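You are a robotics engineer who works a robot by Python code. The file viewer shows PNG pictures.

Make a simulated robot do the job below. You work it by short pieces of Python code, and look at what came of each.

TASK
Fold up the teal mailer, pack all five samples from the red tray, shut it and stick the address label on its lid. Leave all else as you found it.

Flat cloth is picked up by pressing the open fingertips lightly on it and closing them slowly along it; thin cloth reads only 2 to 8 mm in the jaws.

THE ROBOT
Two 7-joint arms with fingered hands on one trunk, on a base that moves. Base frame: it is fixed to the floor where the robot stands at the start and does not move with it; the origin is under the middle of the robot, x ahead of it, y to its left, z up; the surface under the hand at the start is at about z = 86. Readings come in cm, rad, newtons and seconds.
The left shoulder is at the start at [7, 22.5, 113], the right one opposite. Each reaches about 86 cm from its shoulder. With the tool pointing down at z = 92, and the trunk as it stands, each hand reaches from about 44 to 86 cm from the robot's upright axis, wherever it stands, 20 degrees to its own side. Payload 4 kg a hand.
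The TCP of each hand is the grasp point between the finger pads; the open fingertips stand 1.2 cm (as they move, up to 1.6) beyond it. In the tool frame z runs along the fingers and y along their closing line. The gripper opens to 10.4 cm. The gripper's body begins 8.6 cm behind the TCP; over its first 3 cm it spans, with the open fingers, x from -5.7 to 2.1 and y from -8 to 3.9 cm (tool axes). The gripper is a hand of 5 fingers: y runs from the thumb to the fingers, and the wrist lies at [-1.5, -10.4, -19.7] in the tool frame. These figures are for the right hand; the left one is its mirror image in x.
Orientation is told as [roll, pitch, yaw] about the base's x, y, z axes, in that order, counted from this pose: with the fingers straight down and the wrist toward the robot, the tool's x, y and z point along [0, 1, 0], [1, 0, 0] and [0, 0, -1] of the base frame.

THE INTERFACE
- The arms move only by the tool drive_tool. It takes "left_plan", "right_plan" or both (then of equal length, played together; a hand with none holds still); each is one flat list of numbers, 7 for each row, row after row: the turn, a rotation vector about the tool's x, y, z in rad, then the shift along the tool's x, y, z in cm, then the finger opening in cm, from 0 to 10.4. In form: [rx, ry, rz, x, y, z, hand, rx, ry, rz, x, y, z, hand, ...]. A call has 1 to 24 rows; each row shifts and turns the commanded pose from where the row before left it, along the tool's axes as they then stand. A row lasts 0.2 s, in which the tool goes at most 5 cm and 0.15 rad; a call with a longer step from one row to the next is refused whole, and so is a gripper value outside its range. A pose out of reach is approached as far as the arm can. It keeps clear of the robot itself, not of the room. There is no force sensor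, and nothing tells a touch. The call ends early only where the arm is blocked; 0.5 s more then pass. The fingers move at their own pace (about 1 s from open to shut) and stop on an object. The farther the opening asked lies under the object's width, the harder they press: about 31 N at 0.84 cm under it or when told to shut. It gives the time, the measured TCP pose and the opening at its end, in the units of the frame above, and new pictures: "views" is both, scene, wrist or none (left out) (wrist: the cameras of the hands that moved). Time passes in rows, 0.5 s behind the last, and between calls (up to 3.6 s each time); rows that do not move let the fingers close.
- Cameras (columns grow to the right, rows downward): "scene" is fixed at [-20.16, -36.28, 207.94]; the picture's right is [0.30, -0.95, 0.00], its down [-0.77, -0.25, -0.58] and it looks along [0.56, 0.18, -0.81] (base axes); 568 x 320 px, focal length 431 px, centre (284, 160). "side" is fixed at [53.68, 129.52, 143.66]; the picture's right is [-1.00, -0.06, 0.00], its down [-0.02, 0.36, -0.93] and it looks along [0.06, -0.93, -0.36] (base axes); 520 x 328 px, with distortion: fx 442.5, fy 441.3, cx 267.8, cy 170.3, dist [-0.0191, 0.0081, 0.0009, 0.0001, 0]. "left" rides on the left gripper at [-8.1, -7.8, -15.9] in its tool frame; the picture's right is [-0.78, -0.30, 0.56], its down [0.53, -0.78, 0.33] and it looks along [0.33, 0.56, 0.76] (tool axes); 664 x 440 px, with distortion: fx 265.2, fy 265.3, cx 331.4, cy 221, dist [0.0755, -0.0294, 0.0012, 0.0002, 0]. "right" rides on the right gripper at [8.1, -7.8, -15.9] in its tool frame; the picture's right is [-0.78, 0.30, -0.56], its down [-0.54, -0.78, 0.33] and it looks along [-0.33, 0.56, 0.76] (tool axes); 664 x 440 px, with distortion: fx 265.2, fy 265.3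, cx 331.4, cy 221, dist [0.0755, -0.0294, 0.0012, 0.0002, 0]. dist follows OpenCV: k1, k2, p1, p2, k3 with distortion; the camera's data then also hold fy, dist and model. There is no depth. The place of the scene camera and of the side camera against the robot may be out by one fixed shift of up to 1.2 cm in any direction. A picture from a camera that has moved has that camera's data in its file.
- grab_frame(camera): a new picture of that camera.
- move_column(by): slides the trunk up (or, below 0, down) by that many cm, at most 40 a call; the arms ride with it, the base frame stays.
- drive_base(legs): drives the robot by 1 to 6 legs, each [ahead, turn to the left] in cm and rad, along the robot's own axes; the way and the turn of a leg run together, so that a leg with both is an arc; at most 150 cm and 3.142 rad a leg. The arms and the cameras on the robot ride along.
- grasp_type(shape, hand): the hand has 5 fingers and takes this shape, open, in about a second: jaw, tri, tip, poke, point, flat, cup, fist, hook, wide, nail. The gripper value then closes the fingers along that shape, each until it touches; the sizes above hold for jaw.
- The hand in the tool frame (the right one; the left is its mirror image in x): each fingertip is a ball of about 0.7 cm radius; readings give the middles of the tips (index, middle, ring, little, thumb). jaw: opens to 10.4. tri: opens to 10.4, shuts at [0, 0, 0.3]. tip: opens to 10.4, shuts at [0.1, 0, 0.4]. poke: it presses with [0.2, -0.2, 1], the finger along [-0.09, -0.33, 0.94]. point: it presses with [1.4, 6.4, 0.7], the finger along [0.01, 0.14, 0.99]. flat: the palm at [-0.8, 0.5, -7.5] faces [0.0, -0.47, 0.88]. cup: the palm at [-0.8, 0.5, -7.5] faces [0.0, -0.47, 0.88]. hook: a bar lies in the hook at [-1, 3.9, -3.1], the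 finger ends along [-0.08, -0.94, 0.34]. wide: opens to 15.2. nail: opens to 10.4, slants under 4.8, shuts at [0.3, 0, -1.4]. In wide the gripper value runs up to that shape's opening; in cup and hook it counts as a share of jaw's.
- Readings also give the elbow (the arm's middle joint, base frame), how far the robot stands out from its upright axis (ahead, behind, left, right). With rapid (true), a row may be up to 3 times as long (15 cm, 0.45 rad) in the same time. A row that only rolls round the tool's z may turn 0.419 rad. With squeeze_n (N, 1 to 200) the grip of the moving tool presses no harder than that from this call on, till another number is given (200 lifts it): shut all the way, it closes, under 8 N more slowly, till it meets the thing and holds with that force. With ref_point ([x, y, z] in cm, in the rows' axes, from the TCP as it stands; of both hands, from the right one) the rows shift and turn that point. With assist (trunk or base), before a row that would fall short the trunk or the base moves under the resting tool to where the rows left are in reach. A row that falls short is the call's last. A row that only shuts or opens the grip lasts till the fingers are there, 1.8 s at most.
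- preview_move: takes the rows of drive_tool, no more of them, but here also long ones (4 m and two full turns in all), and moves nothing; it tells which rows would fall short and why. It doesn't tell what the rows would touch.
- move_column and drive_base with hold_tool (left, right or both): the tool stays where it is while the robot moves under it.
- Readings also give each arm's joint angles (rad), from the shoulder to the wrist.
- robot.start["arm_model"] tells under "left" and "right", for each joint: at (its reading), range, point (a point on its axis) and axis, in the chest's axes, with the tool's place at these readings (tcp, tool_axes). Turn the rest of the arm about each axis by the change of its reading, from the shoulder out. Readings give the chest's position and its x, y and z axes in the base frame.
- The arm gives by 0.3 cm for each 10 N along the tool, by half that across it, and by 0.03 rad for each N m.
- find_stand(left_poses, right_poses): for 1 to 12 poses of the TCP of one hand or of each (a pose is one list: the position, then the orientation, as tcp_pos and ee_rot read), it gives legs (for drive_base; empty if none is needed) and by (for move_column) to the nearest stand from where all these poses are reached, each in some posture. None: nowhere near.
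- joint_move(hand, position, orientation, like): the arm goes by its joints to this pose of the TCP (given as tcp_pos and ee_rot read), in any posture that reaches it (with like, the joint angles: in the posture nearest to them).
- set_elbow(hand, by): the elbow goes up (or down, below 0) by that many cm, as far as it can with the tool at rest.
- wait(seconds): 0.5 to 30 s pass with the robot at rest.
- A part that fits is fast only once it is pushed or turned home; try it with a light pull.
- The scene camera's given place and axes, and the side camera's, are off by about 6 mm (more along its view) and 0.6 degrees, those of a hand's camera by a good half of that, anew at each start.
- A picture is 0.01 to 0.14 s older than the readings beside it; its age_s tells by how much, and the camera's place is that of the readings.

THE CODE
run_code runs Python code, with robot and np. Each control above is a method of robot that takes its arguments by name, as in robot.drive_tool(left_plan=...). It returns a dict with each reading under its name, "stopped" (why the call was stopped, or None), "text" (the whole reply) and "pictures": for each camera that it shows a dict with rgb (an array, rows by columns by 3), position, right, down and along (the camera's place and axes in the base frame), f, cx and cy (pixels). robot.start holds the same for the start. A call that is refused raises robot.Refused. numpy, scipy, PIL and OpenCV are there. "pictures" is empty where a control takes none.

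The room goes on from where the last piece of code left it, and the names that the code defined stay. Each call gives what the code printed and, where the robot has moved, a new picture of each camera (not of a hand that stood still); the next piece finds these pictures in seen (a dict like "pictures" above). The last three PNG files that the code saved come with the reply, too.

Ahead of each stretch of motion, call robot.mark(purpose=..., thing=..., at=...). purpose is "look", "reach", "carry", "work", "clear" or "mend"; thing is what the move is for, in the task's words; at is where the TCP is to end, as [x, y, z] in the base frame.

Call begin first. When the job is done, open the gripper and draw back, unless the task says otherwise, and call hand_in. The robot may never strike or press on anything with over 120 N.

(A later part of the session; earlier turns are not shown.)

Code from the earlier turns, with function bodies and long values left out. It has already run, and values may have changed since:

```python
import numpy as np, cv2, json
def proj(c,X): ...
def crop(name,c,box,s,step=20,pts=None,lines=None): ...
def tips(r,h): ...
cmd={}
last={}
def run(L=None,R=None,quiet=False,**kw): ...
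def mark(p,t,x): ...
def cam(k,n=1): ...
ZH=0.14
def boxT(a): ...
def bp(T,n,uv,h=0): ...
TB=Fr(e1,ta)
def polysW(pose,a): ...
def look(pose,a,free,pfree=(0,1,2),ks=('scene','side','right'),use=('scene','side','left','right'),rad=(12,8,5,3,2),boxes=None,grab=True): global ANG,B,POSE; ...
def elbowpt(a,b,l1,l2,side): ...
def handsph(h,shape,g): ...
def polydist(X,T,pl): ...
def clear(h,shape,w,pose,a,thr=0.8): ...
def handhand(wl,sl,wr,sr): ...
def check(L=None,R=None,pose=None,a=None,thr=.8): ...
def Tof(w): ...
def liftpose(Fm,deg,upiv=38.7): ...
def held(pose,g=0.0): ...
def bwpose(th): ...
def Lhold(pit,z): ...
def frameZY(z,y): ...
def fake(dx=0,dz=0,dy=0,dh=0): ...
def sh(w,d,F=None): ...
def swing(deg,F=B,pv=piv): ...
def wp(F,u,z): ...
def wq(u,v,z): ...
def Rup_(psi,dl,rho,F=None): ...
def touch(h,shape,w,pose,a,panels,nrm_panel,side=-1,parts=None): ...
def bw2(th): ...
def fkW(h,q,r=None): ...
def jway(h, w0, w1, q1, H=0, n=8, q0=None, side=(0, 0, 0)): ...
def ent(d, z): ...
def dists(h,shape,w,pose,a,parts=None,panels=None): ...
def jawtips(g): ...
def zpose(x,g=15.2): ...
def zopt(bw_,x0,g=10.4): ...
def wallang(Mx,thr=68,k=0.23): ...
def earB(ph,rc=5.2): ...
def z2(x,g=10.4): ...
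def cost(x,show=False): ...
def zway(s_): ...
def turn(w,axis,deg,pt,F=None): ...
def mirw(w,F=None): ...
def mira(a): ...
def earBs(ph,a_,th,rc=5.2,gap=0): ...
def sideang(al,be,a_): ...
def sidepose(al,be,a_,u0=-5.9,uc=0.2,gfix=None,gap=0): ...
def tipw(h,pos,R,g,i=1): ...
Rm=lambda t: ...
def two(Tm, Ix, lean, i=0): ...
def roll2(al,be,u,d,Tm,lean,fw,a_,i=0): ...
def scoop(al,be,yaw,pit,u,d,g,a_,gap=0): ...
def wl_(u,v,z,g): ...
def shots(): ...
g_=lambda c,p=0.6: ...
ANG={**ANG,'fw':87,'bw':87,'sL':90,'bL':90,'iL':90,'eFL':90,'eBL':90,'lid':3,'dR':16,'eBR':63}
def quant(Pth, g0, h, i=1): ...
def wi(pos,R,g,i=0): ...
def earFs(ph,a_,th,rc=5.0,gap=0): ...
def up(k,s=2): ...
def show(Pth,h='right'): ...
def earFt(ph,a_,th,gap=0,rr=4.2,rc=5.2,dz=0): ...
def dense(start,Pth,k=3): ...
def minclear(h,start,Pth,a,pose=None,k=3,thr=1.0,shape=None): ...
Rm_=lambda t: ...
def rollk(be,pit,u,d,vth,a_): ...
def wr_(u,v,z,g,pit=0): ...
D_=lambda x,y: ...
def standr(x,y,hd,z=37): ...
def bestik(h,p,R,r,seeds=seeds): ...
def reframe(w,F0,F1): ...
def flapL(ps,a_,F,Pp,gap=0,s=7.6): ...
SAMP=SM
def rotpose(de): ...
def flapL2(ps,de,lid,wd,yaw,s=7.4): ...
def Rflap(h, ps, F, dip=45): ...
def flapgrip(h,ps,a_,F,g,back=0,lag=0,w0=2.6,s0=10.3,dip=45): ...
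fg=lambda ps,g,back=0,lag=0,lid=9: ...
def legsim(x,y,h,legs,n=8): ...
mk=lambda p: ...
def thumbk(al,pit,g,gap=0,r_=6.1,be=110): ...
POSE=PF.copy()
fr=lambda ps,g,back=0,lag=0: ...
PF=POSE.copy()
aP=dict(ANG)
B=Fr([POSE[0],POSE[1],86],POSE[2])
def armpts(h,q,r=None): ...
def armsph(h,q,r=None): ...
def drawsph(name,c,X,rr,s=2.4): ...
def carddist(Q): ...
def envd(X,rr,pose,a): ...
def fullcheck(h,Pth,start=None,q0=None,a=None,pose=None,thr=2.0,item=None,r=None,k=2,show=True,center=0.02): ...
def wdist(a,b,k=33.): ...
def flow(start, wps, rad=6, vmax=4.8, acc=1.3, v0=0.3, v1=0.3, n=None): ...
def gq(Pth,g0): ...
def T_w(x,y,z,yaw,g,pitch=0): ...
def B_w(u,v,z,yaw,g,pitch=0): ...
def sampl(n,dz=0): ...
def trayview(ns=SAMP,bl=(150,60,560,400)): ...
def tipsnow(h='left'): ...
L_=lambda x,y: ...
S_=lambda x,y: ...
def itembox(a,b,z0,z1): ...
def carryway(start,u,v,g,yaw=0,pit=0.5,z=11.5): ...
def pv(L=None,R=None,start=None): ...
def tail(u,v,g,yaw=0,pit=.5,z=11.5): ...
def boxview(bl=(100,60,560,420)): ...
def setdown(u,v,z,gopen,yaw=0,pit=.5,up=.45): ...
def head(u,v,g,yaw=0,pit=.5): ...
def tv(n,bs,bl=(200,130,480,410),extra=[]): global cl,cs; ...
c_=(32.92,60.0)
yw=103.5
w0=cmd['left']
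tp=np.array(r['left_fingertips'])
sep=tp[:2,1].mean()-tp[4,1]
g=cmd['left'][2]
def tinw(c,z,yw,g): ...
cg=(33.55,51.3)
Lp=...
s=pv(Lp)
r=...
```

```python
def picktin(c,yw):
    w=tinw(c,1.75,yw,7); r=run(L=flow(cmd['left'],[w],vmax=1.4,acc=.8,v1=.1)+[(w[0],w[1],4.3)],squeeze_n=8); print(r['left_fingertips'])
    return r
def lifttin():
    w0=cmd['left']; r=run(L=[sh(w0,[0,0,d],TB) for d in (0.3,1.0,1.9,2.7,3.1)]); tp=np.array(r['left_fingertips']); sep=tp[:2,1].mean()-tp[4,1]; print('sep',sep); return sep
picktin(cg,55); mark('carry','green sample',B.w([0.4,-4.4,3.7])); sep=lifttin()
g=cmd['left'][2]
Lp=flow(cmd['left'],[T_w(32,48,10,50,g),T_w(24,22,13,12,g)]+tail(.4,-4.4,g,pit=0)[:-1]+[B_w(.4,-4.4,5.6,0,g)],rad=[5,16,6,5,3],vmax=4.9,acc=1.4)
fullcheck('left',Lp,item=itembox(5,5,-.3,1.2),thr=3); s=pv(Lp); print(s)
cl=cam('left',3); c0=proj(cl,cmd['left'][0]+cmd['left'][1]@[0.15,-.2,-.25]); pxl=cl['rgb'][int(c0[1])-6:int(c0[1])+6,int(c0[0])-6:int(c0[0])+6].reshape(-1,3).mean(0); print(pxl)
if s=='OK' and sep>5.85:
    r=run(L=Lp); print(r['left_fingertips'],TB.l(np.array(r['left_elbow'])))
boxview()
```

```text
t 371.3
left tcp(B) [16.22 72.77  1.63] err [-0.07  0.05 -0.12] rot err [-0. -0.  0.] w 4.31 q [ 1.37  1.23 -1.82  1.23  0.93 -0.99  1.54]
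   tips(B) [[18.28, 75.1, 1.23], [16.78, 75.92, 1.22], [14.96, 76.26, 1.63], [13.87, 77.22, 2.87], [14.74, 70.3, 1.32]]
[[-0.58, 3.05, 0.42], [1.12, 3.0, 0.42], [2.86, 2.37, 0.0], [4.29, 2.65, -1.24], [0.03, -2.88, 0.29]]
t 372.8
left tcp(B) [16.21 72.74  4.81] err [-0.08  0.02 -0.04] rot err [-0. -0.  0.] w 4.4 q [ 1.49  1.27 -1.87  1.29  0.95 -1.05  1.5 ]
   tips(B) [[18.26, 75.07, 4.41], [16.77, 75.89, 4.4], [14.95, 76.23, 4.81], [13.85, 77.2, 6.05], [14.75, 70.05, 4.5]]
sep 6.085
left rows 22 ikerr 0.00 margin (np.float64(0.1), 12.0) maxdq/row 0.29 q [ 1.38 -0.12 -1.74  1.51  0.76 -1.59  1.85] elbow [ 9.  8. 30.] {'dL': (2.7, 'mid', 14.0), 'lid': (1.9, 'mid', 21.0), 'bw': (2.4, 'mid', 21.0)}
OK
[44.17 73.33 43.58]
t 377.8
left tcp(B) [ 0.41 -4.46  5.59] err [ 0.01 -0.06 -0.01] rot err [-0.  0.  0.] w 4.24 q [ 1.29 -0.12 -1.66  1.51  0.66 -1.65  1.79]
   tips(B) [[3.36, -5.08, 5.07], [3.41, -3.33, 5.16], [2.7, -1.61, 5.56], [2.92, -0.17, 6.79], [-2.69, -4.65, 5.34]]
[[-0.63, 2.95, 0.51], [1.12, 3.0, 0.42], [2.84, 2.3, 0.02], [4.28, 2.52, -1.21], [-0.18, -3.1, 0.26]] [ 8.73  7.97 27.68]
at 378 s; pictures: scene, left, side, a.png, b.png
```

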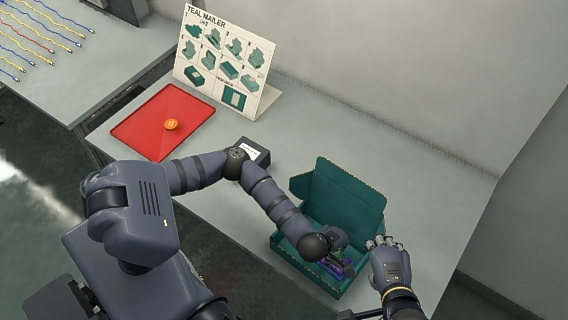

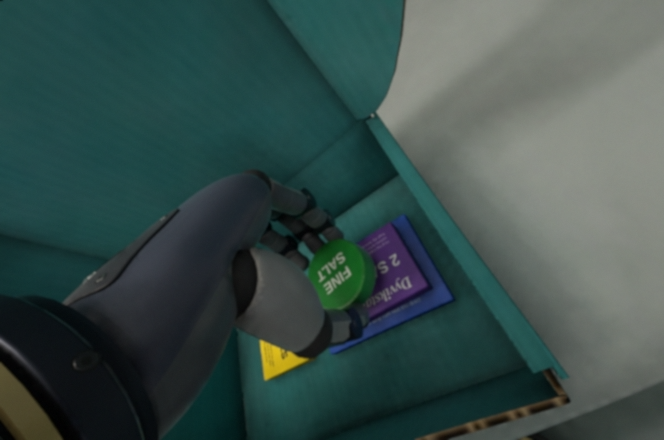

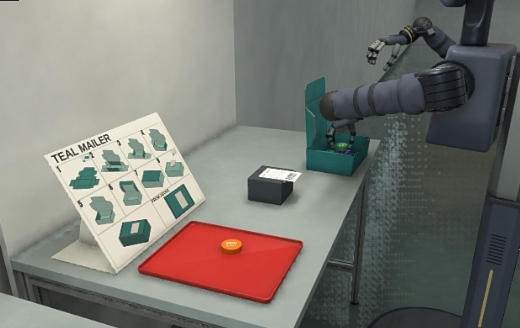

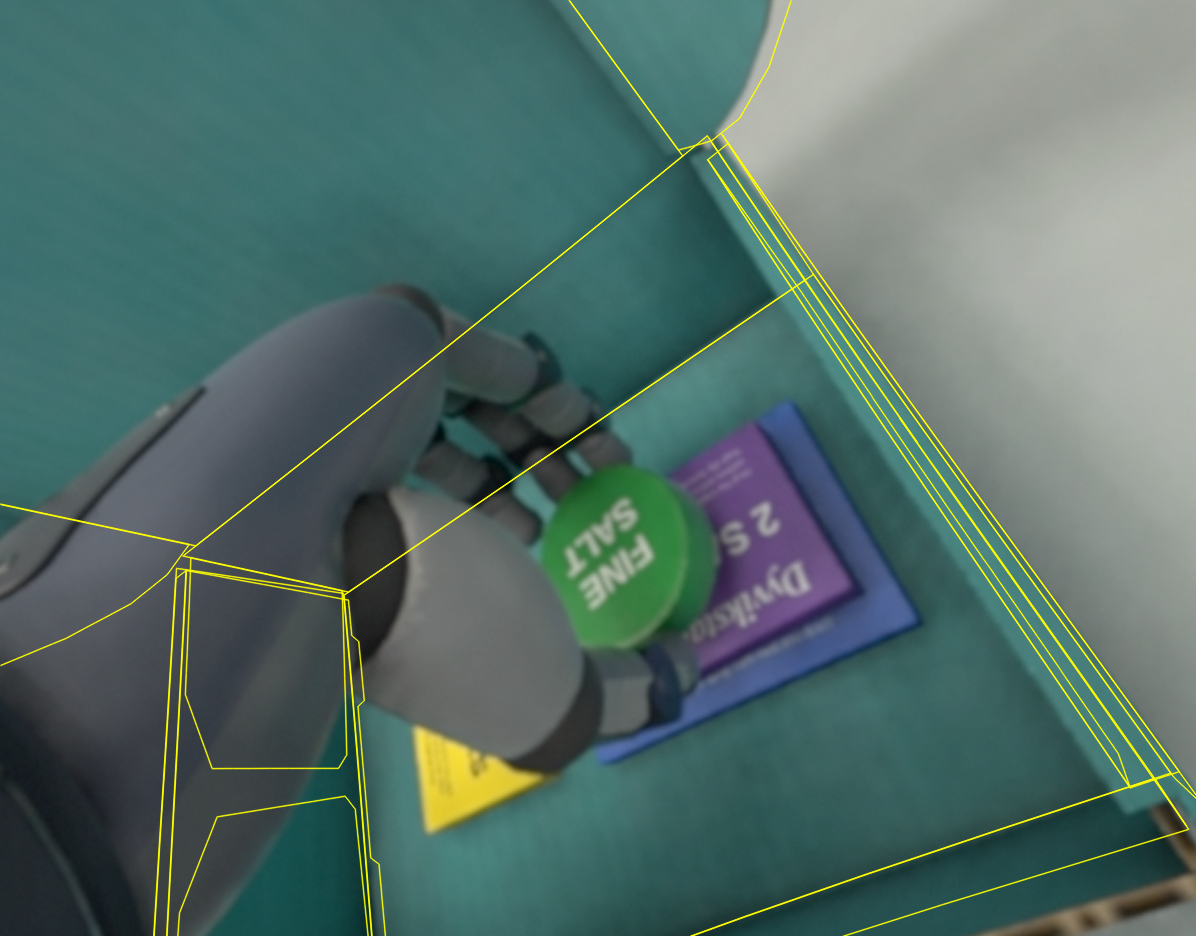

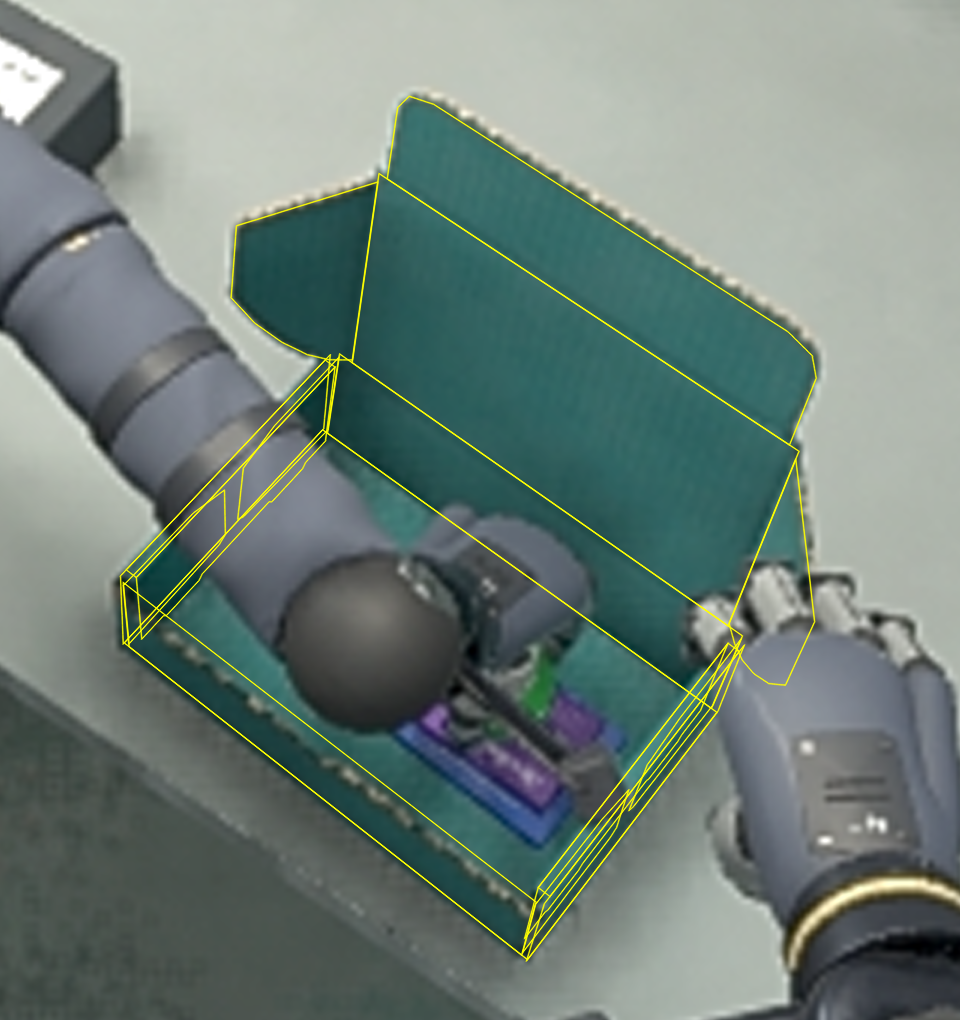

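```python
Lp=setdown(.45,-4.4,3.72,7.0,pit=0,up=.15)[:-1]; r=run(L=Lp); tp=np.array(r['left_fingertips']); print(tp[0,1]-tp[4,1])
co=(22.38,52.35)
Lp=flow(cmd['left'],head(.45,-4.4,7,pit=0)+[T_w(21,22,13,10,7),tinw((22.3,49),10,38,7),tinw(co,7,40,7),tinw(co,4.2,40,7)],rad=[3,5,6,14,8,2],vmax=4.9,acc=1.5)
fullcheck('left',Lp,thr=3); s=pv(Lp); print(s)
if s=='OK' and tp[0,1]-tp[4,1]>7.8:
    mark('reach','orange sample',TB.w([*co,1.7])); r=run(L=Lp); tv('orange',(190,205,280,280))
```

```text
t 380.2
left tcp(B) [ 0.49 -4.43  3.65] err [ 0.04 -0.03 -0.22] rot err [-0. -0.  0.] w 6.99 q [ 1.21 -0.11 -1.62  1.48  0.58 -1.65  1.75]
   tips(B) [[4.73, -4.98, 3.26], [4.61, -3.32, 3.27], [4.68, -1.59, 3.57], [4.7, -0.21, 4.8], [-3.79, -4.4, 3.33]]
8.52
left rows 22 ikerr 0.00 margin (np.float64(0.08), 8.0) maxdq/row 0.20 q [ 0.48  1.67 -0.99  1.71  0.83 -0.82  1.46] elbow [-13.  53.  39.] {'fw': (2.3, 'th', 2.5), 'bw': (1.5, 'mid', -0.5), 'lid': (1.3, 'mid', -0.5), 'dL': (2.4, 'mid', 6.0)}
OK
t 385.1
left tcp(B) [ 5.1  72.88  4.06] err [ 0.04  0.02 -0.14] rot err [0. 0. 0.] w 7.0 q [ 1.3   1.66 -1.73  1.72  0.82 -0.89  1.38]
   tips(B) [[8.52, 75.45, 3.69], [7.26, 76.57, 3.7], [6.11, 77.84, 4.01], [5.16, 78.84, 5.24], [2.02, 69.91, 3.72]]
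tips [[-0.52, 4.23, 0.42], [0.02, -4.32, 0.38]] [[26.06, 54.56, 3.8], [19.16, 49.47, 3.8]]
at 385 s; pictures: scene, left, side, a.png, b.png
```

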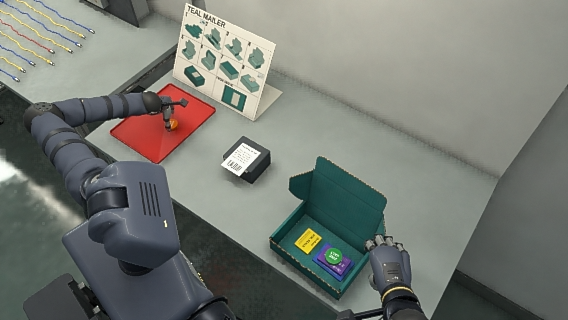

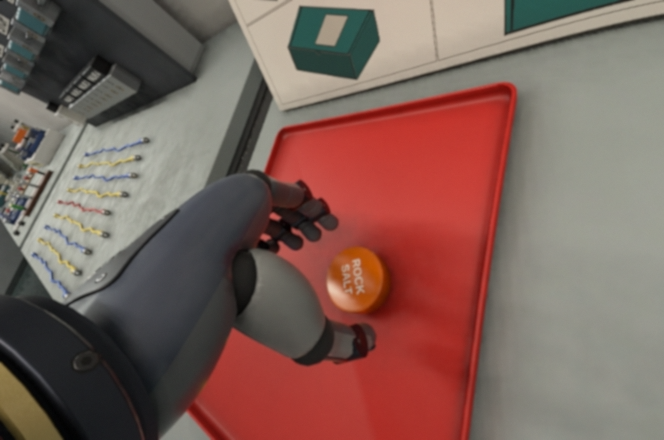

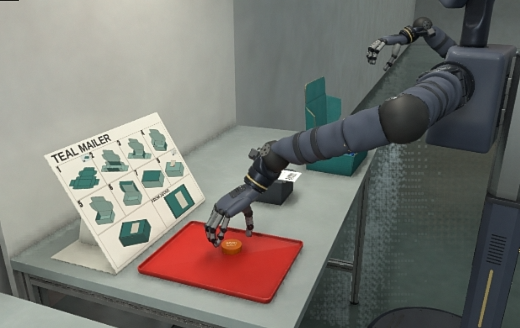

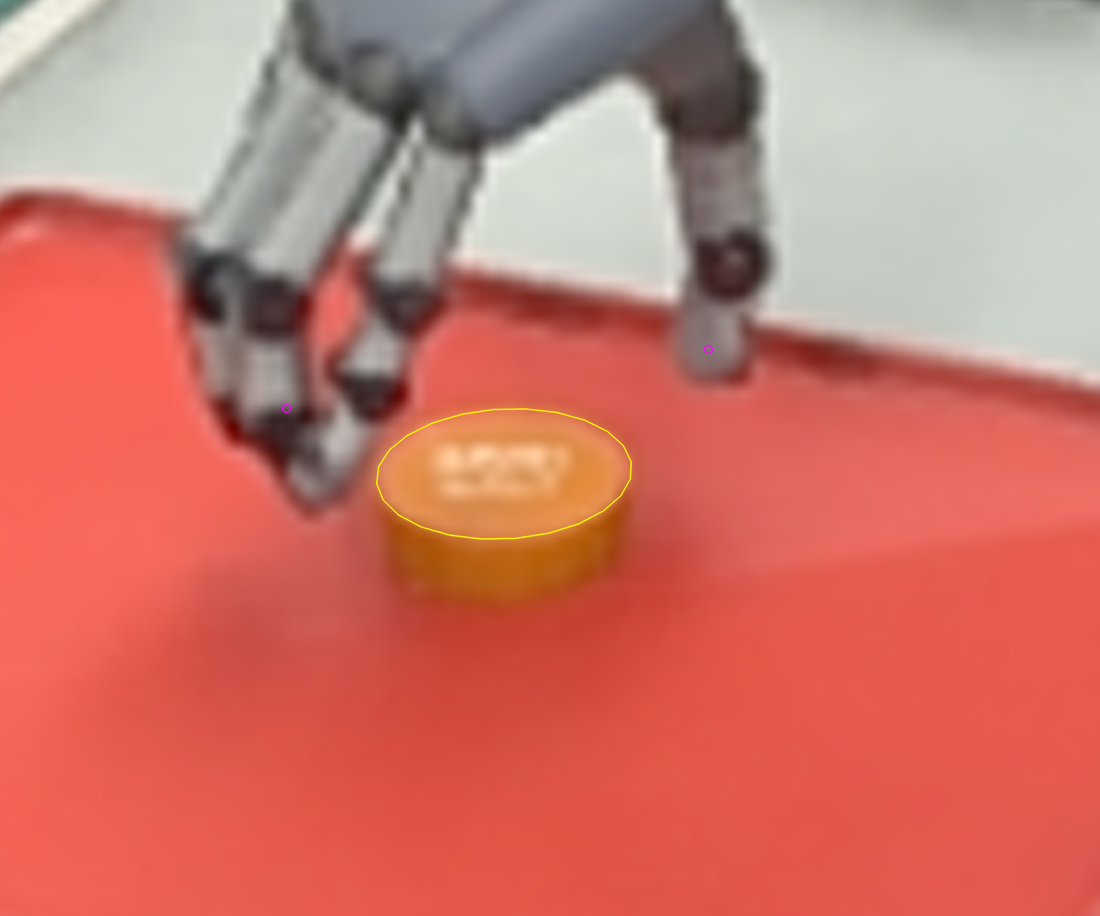

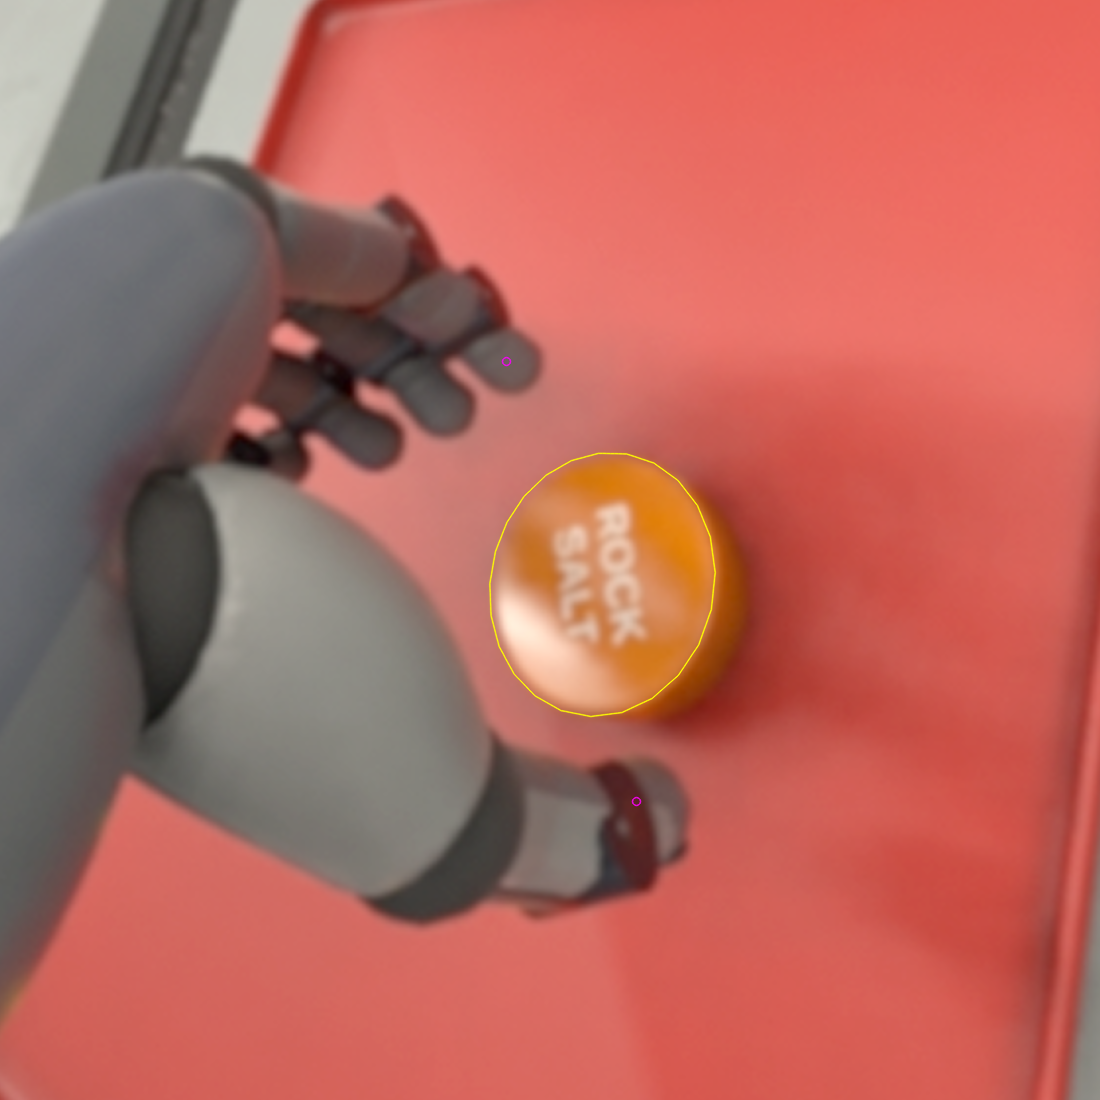

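```python
picktin(co,40); mark('carry','orange sample',B.w([0.4,4.9,2.6])); sep=lifttin()
g=cmd['left'][2]
Lp=flow(cmd['left'],[T_w(22.3,49,10,36,g),T_w(22,22,13,8,g)]+tail(.4,4.85,g,pit=0)[:-1]+[B_w(.4,4.85,4.6,0,g)],rad=[5,16,6,4,3],vmax=4.9,acc=1.4)
fullcheck('left',Lp,item=itembox(5,5,-.3,1.2),thr=3); s=pv(Lp); print(s)
if s=='OK' and sep>5.9:
    r=run(L=Lp); print(r['left_fingertips'],TB.l(np.array(r['left_elbow'])))
boxview()
```

```text
t 387.4
left tcp(B) [ 5.03 73.03  1.74] err [-0.02  0.17 -0.01] rot err [0. 0. 0.] w 4.3 q [ 1.26  1.62 -1.76  1.69  0.77 -0.84  1.45]
   tips(B) [[7.46, 74.51, 1.42], [6.23, 75.8, 1.39], [4.75, 76.67, 1.65], [3.79, 77.82, 3.01], [2.82, 70.87, 1.43]]
[[-0.65, 2.77, 0.33], [1.13, 2.8, 0.37], [2.79, 2.36, 0.11], [4.29, 2.49, -1.24], [0.01, -3.09, 0.29]]
t 388.9
left tcp(B) [ 5.08 72.86  4.8 ] err [ 0.03 -0.01 -0.05] rot err [0. 0. 0.] w 4.3 q [ 1.29  1.66 -1.7   1.73  0.83 -0.91  1.36]
   tips(B) [[7.51, 74.34, 4.48], [6.29, 75.63, 4.45], [4.72, 76.42, 4.69], [3.84, 77.65, 6.07], [2.71, 70.53, 4.46]]
sep 6.105
left rows 20 ikerr 0.00 margin (np.float64(0.09), 12.0) maxdq/row 0.29 q [ 1.41  0.13 -1.81  1.83  0.74 -1.59  1.94] elbow [12. 16. 31.] {'dL': (2.6, 'mid', 13.5), 'lid': (1.8, 'mid', 19.0), 'sL': (2.5, 'lit', 19.0), 'bL': (1.9, 'lit', 18.5), 'iL': (1.9, 'lit', 18.5), 'bw': (1.9, 'mid', 19.0)}
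OK
t 393.5
left tcp(B) [0.6  4.86 4.52] err [ 0.2   0.01 -0.08] rot err [ 0. -0.  0.] w 4.24 q [ 1.36  0.15 -1.76  1.82  0.7  -1.62  1.9 ]
   tips(B) [[3.38, 4.22, 4.19], [3.4, 6.0, 4.15], [2.84, 7.65, 4.39], [3.02, 9.08, 5.77], [-2.71, 4.86, 4.2]]
[[-0.65, 2.77, 0.33], [1.13, 2.8, 0.37], [2.79, 2.24, 0.13], [4.21, 2.43, -1.25], [0.01, -3.32, 0.32]] [11.38 16.45 29.51]
at 393 s; pictures: scene, left, side, a.png, b.png
```

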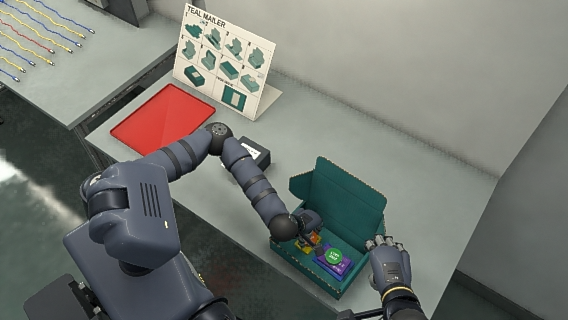

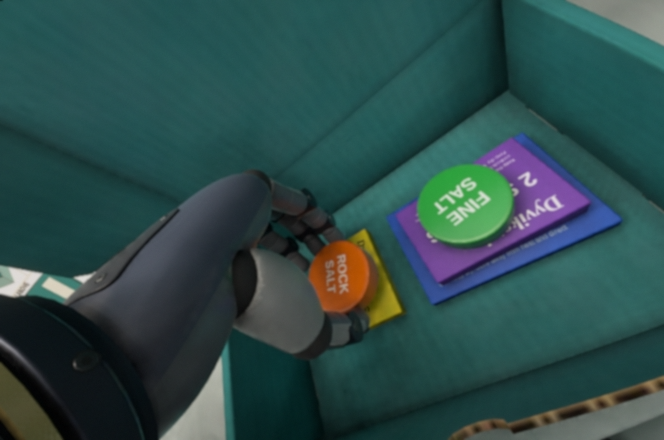

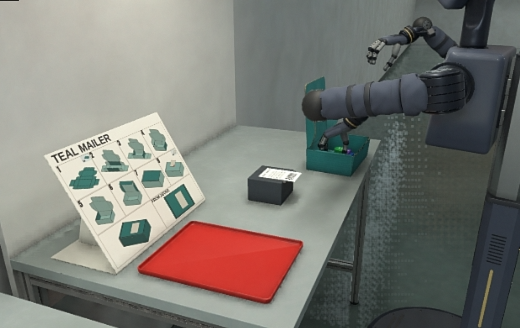

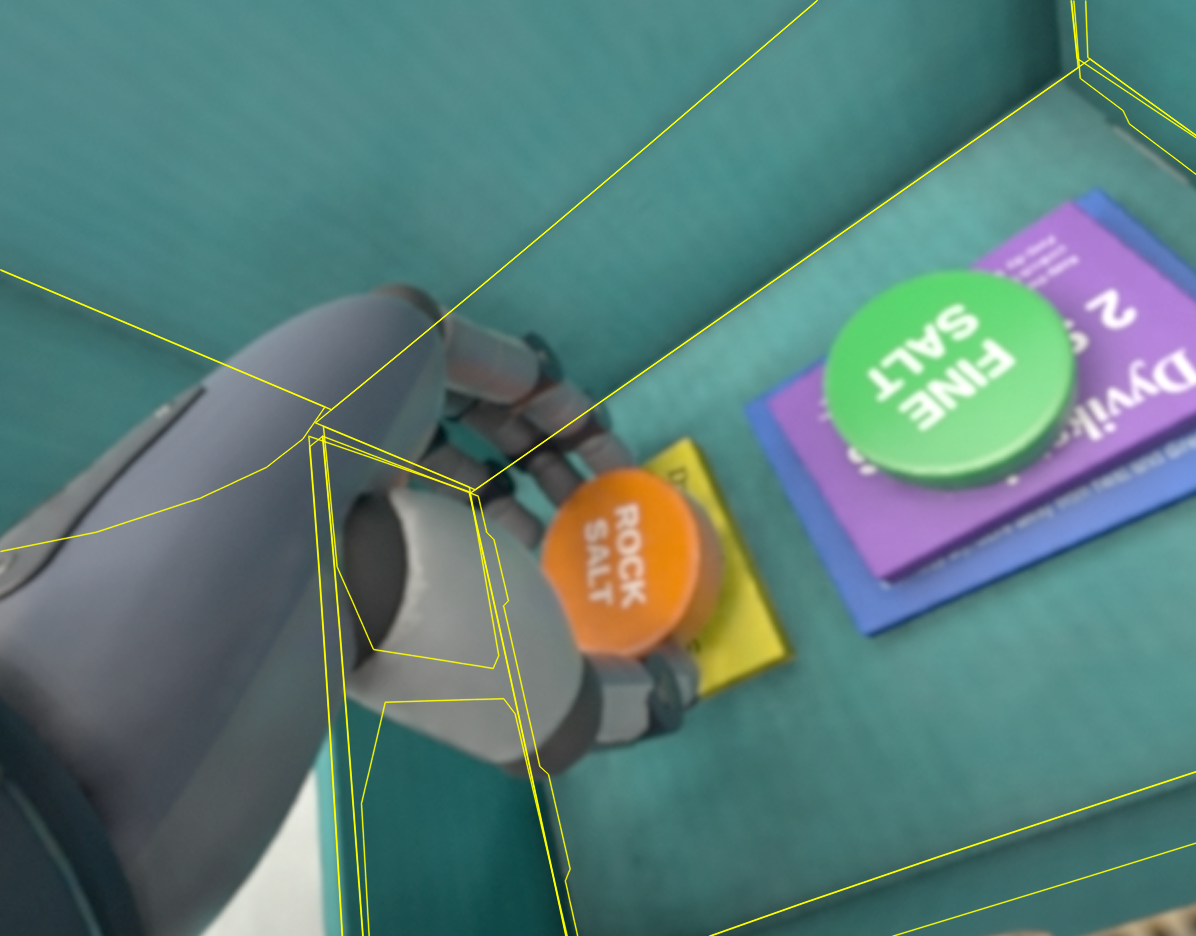

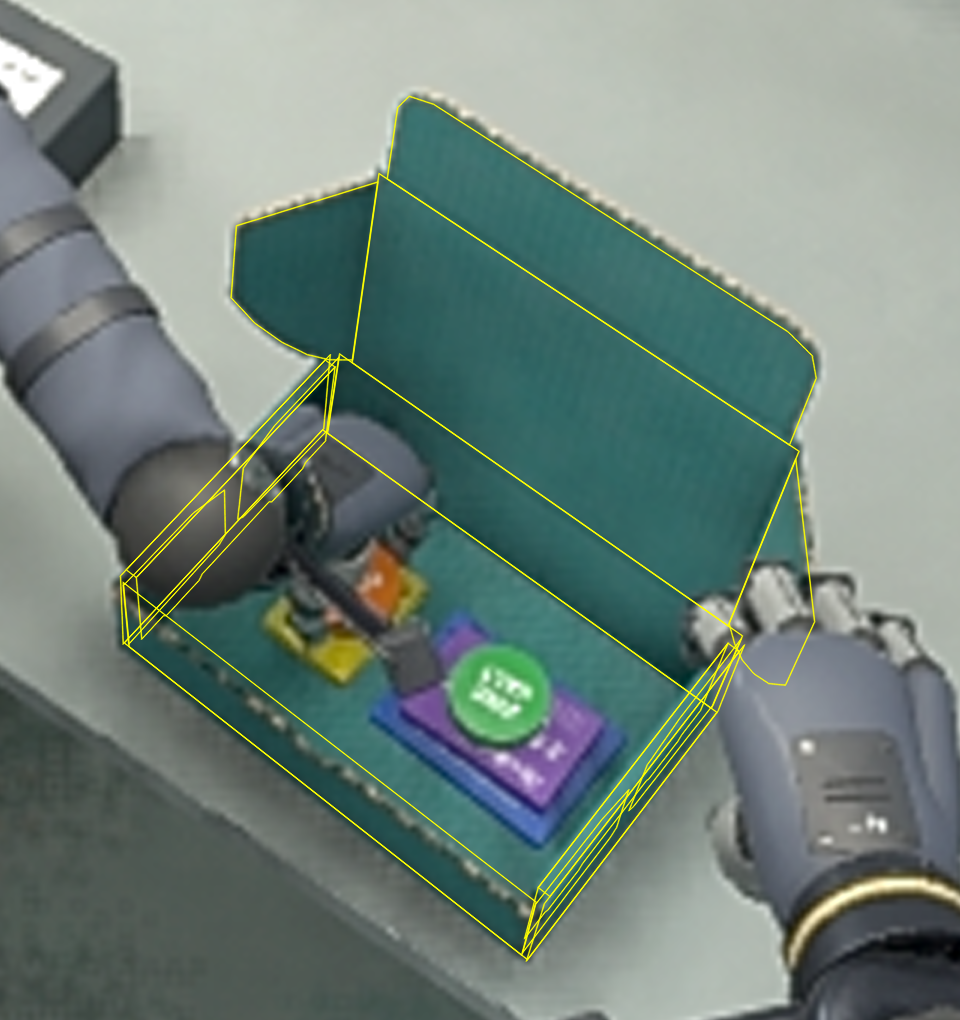

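```python
Lp=setdown(.35,4.85,2.72,7.0,pit=0,up=.15)[:-1]; r=run(L=Lp); tp=np.array(r['left_fingertips']); print(tp[0,1]-tp[4,1]); print(r['text'])
for k in ('scene','side','left','right'): last[k]=cam(k,6)
crop('a.png',g_(last['left'],.7),(0,0,664,440),2,step=0,lines=polysW(PF,aP)); crop('b.png',g_(last['right'],.7),(0,0,664,440),2,step=0,lines=polysW(PF,aP)); crop('c.png',g_(last['side'],.7),(280,60,400,190),8,step=0,lines=polysW(PF,aP))
```

```text
t 395.9
left tcp(B) [0.48 4.85 2.67] err [ 0.13  0.   -0.2 ] rot err [-0.  0.  0.] w 6.76 q [ 1.33  0.14 -1.78  1.8   0.67 -1.6   1.9 ]
   tips(B) [[4.69, 4.24, 2.25], [4.69, 5.98, 2.33], [4.63, 7.68, 2.6], [4.76, 9.07, 3.97], [-3.85, 4.89, 2.43]]
8.54
time_s: 395.9
left_tcp_pos: [39.09, -26.5, 88.67]
left_ee_rot: [0.0, 0.001, -0.378]
left_gripper_width: 6.76
left_shape: jaw
left_fingertips: [[-0.62, 4.21, 0.42], [1.12, 4.21, 0.34], [2.82, 4.16, 0.07], [4.21, 4.29, -1.3], [0.05, -4.33, 0.24]]
left_joint angles: [1.333, 0.143, -1.78, 1.801, 0.667, -1.597, 1.902]
left_elbow: [47.41, 4.08, 114.74]
right_tcp_pos: [22.31, -43.5, 120.86]
right_ee_rot: [0.0, -0.434, 0.345]
right_gripper_width: 4.38
right_shape: jaw
right_fingertips: [[0.58, 2.87, 0.36], [-1.1, 2.91, 0.38], [-2.77, 3.01, 0.05], [-4.13, 3.14, -1.26], [-0.02, -2.95, 0.38]]
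right_joint angles: [0.08, 1.325, 0.531, 2.169, 1.984, -1.161, -0.246]
right_elbow: [-18.54, -50.64, 115.66]
left joints allow a turn about the tool's z of: [1.396, -1.396]
trunk travel left (down, up): [-72.3, 21.7]
robot x, y, heading: [0.91, 1.61, -0.527]
stands out: [54.2, 27.0, 31.3, 62.0]
chest position: [0.79, 1.36, 122.64]
chest axes: [[0.8655, -0.5009, -0.0002], [0.5009, 0.8655, 0.0003], [0.0, -0.0003, 1.0]]
at 396 s; pictures: scene, left, side, a.png, b.png, c.png
```

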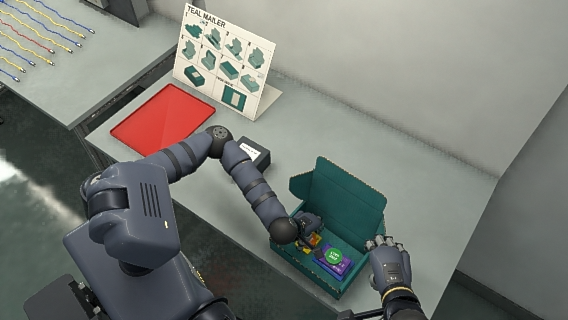

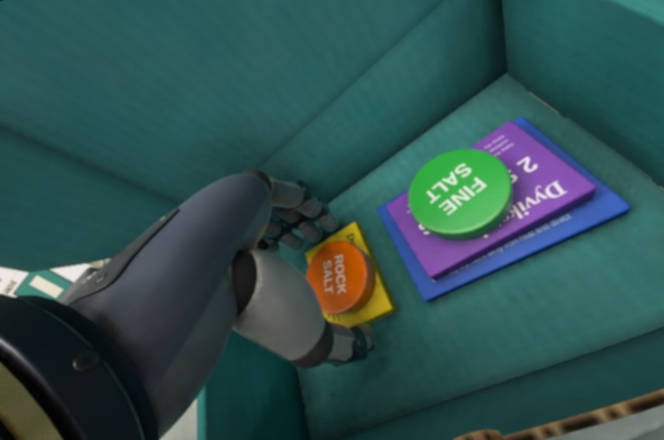

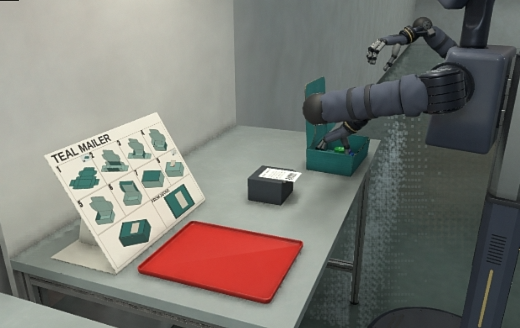

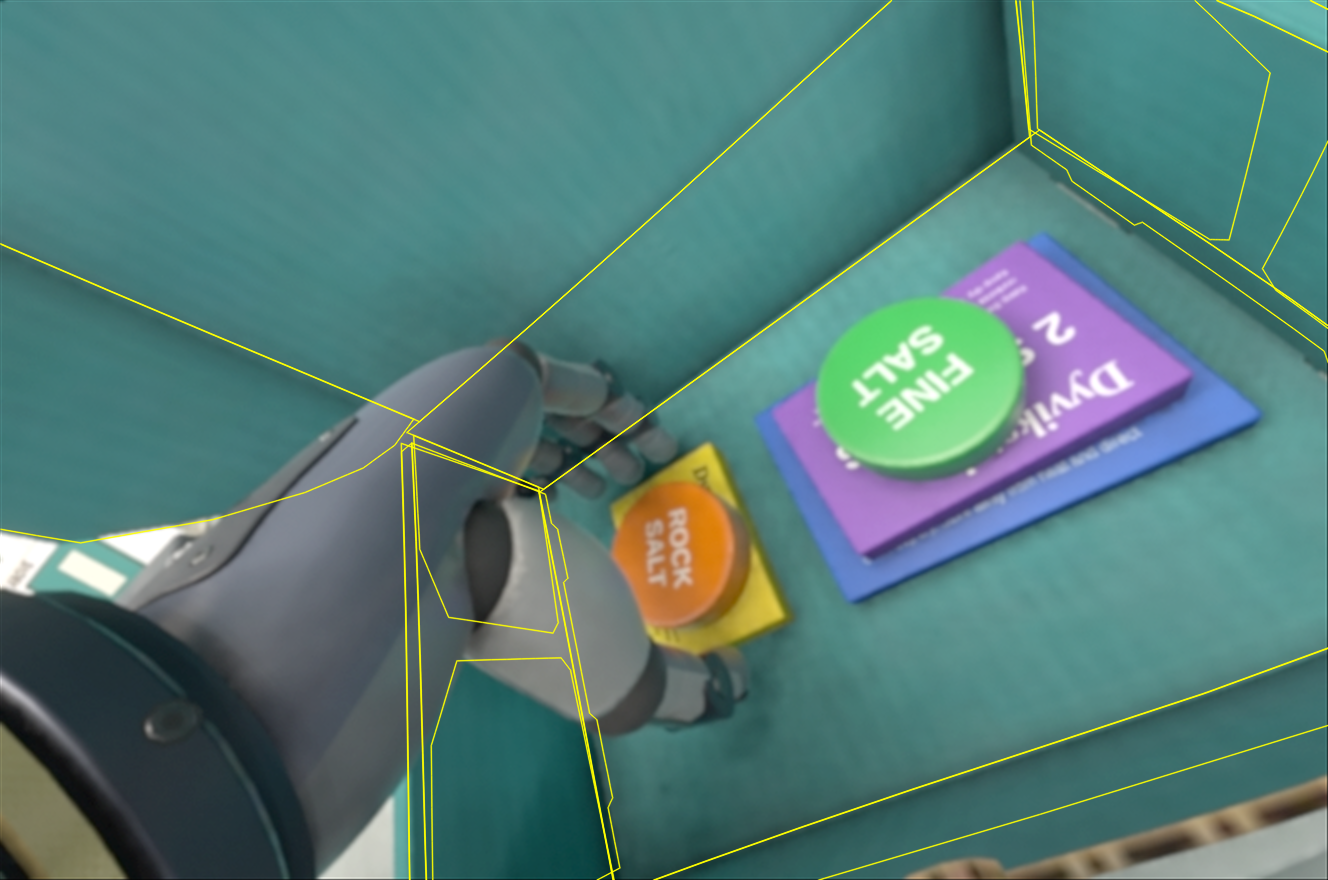

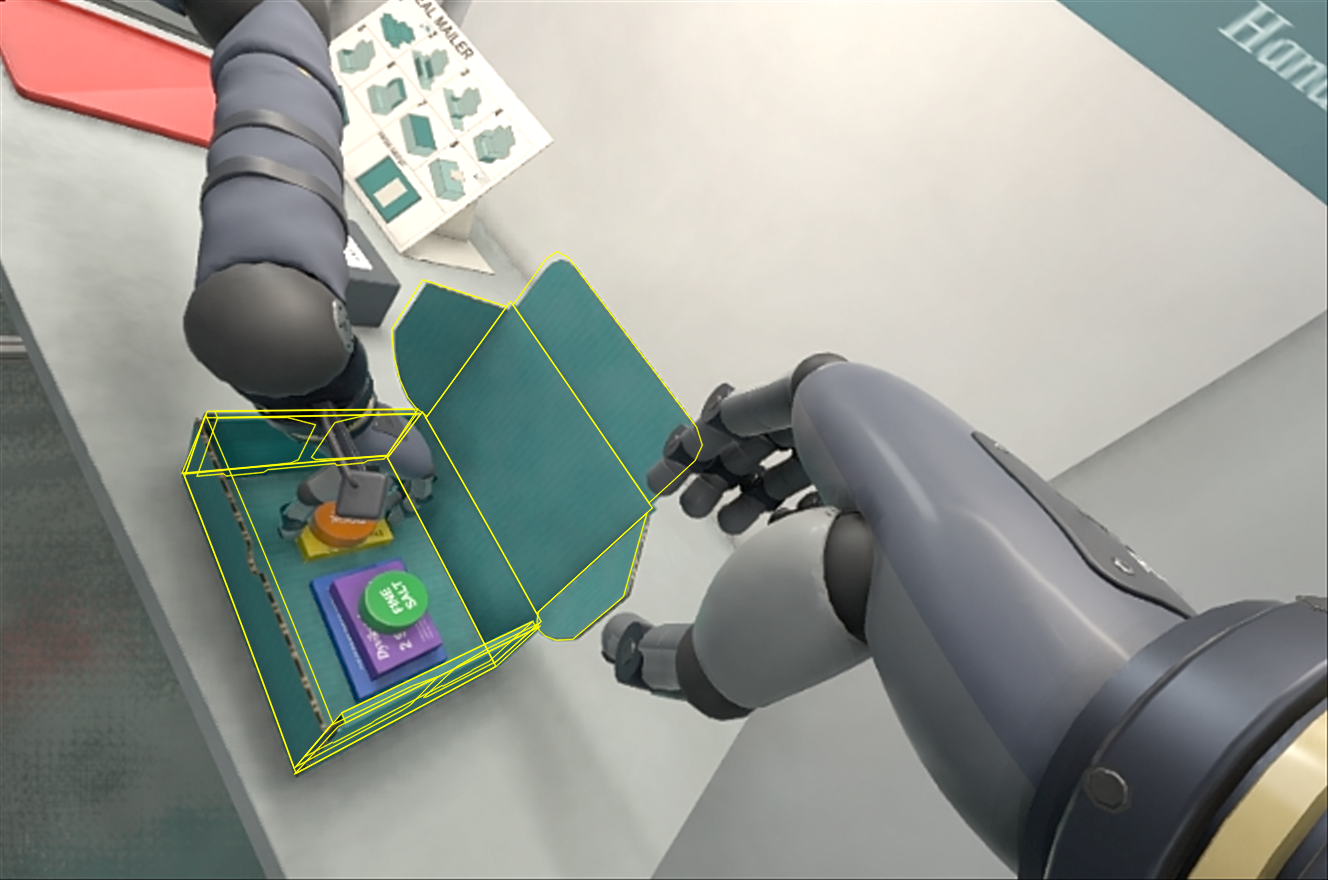

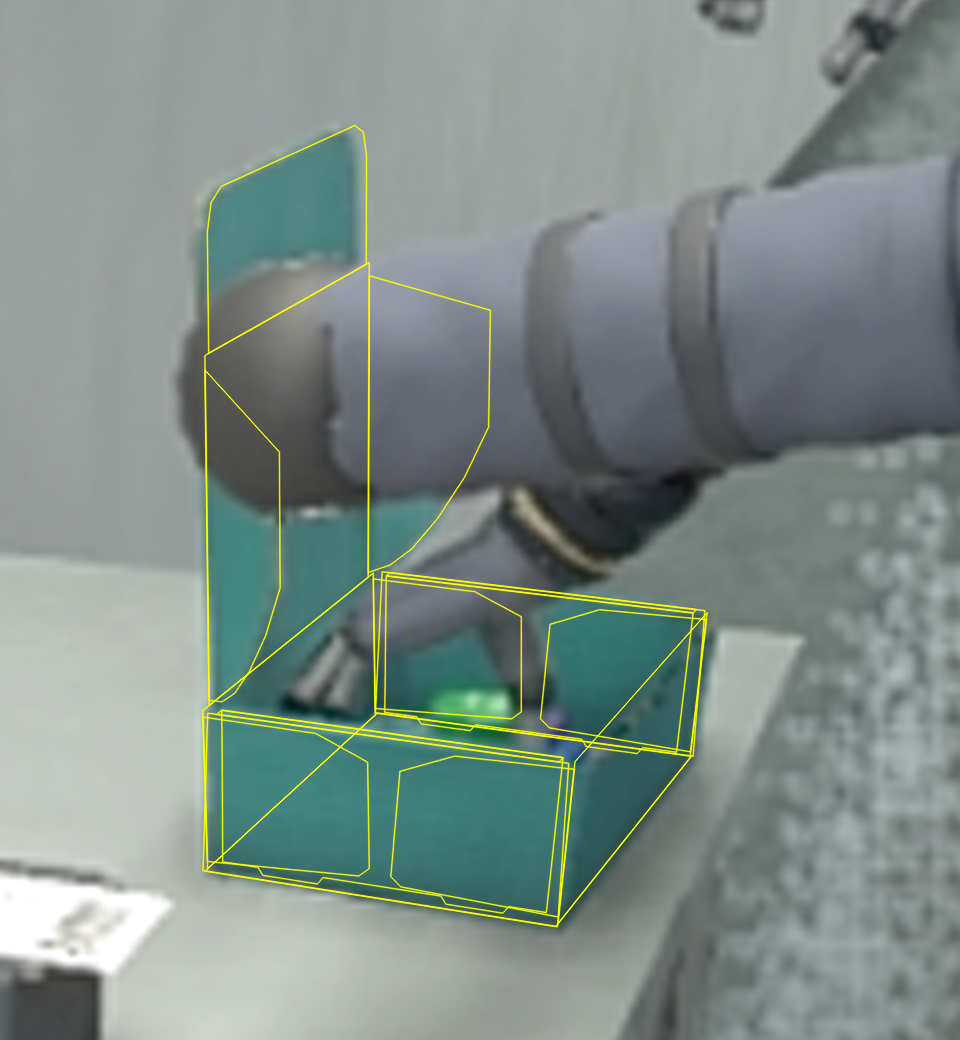

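```python
a0={**aP,'fw':84}
look(PF,a0,['fw','bw','lid','dL','dR'],ks=('scene','right','left'),rad=(5,3,2,2),boxes={'scene':((250,140,410,310),6),'right':((80,110,380,400),4)},grab=False)
print(POSE,TB.l(B.o),np.degrees(B.a-TB.a),{k:round(float(ANG[k]),1) for k in ('fw','bw','lid','dL','dR','tuck')})
T=boxT(ANG); print('hinge',bp(T,'lid',(15.7,0)),'crease',bp(T,'lid',(31.7,0)),'fwtop',bp(T,'fw',(-15.75,0)),ZH)
```

```text
pose [ 36.68 -30.93  -0.38   0.     0.     0.  ] yaw -21.6 TB [ 11.61 -20.15   0.  ] {'fw': '85.7+-0.2', 'bw': '85.4+-1.0', 'lid': '2.5+-1.4', 'dL': '50.0+-1.9', 'dR': '54.2+-2.9'} n [126, 163, 3, 141] med 0.16
[ 36.68 -30.93  -0.38   0.     0.     0.  ] [ 11.61 -20.15   0.  ] -4.316155710438831 {'fw': 85.7, 'bw': 85.4, 'lid': 2.5, 'dL': 50.0, 'dR': 54.2, 'tuck': 0.0}
hinge [8.76 0.   7.67] crease [ 9.36  0.   23.65] fwtop [-8.74  0.    7.7 ] 0.14
at 396 s; pictures: a.png, b.png, c.png
```

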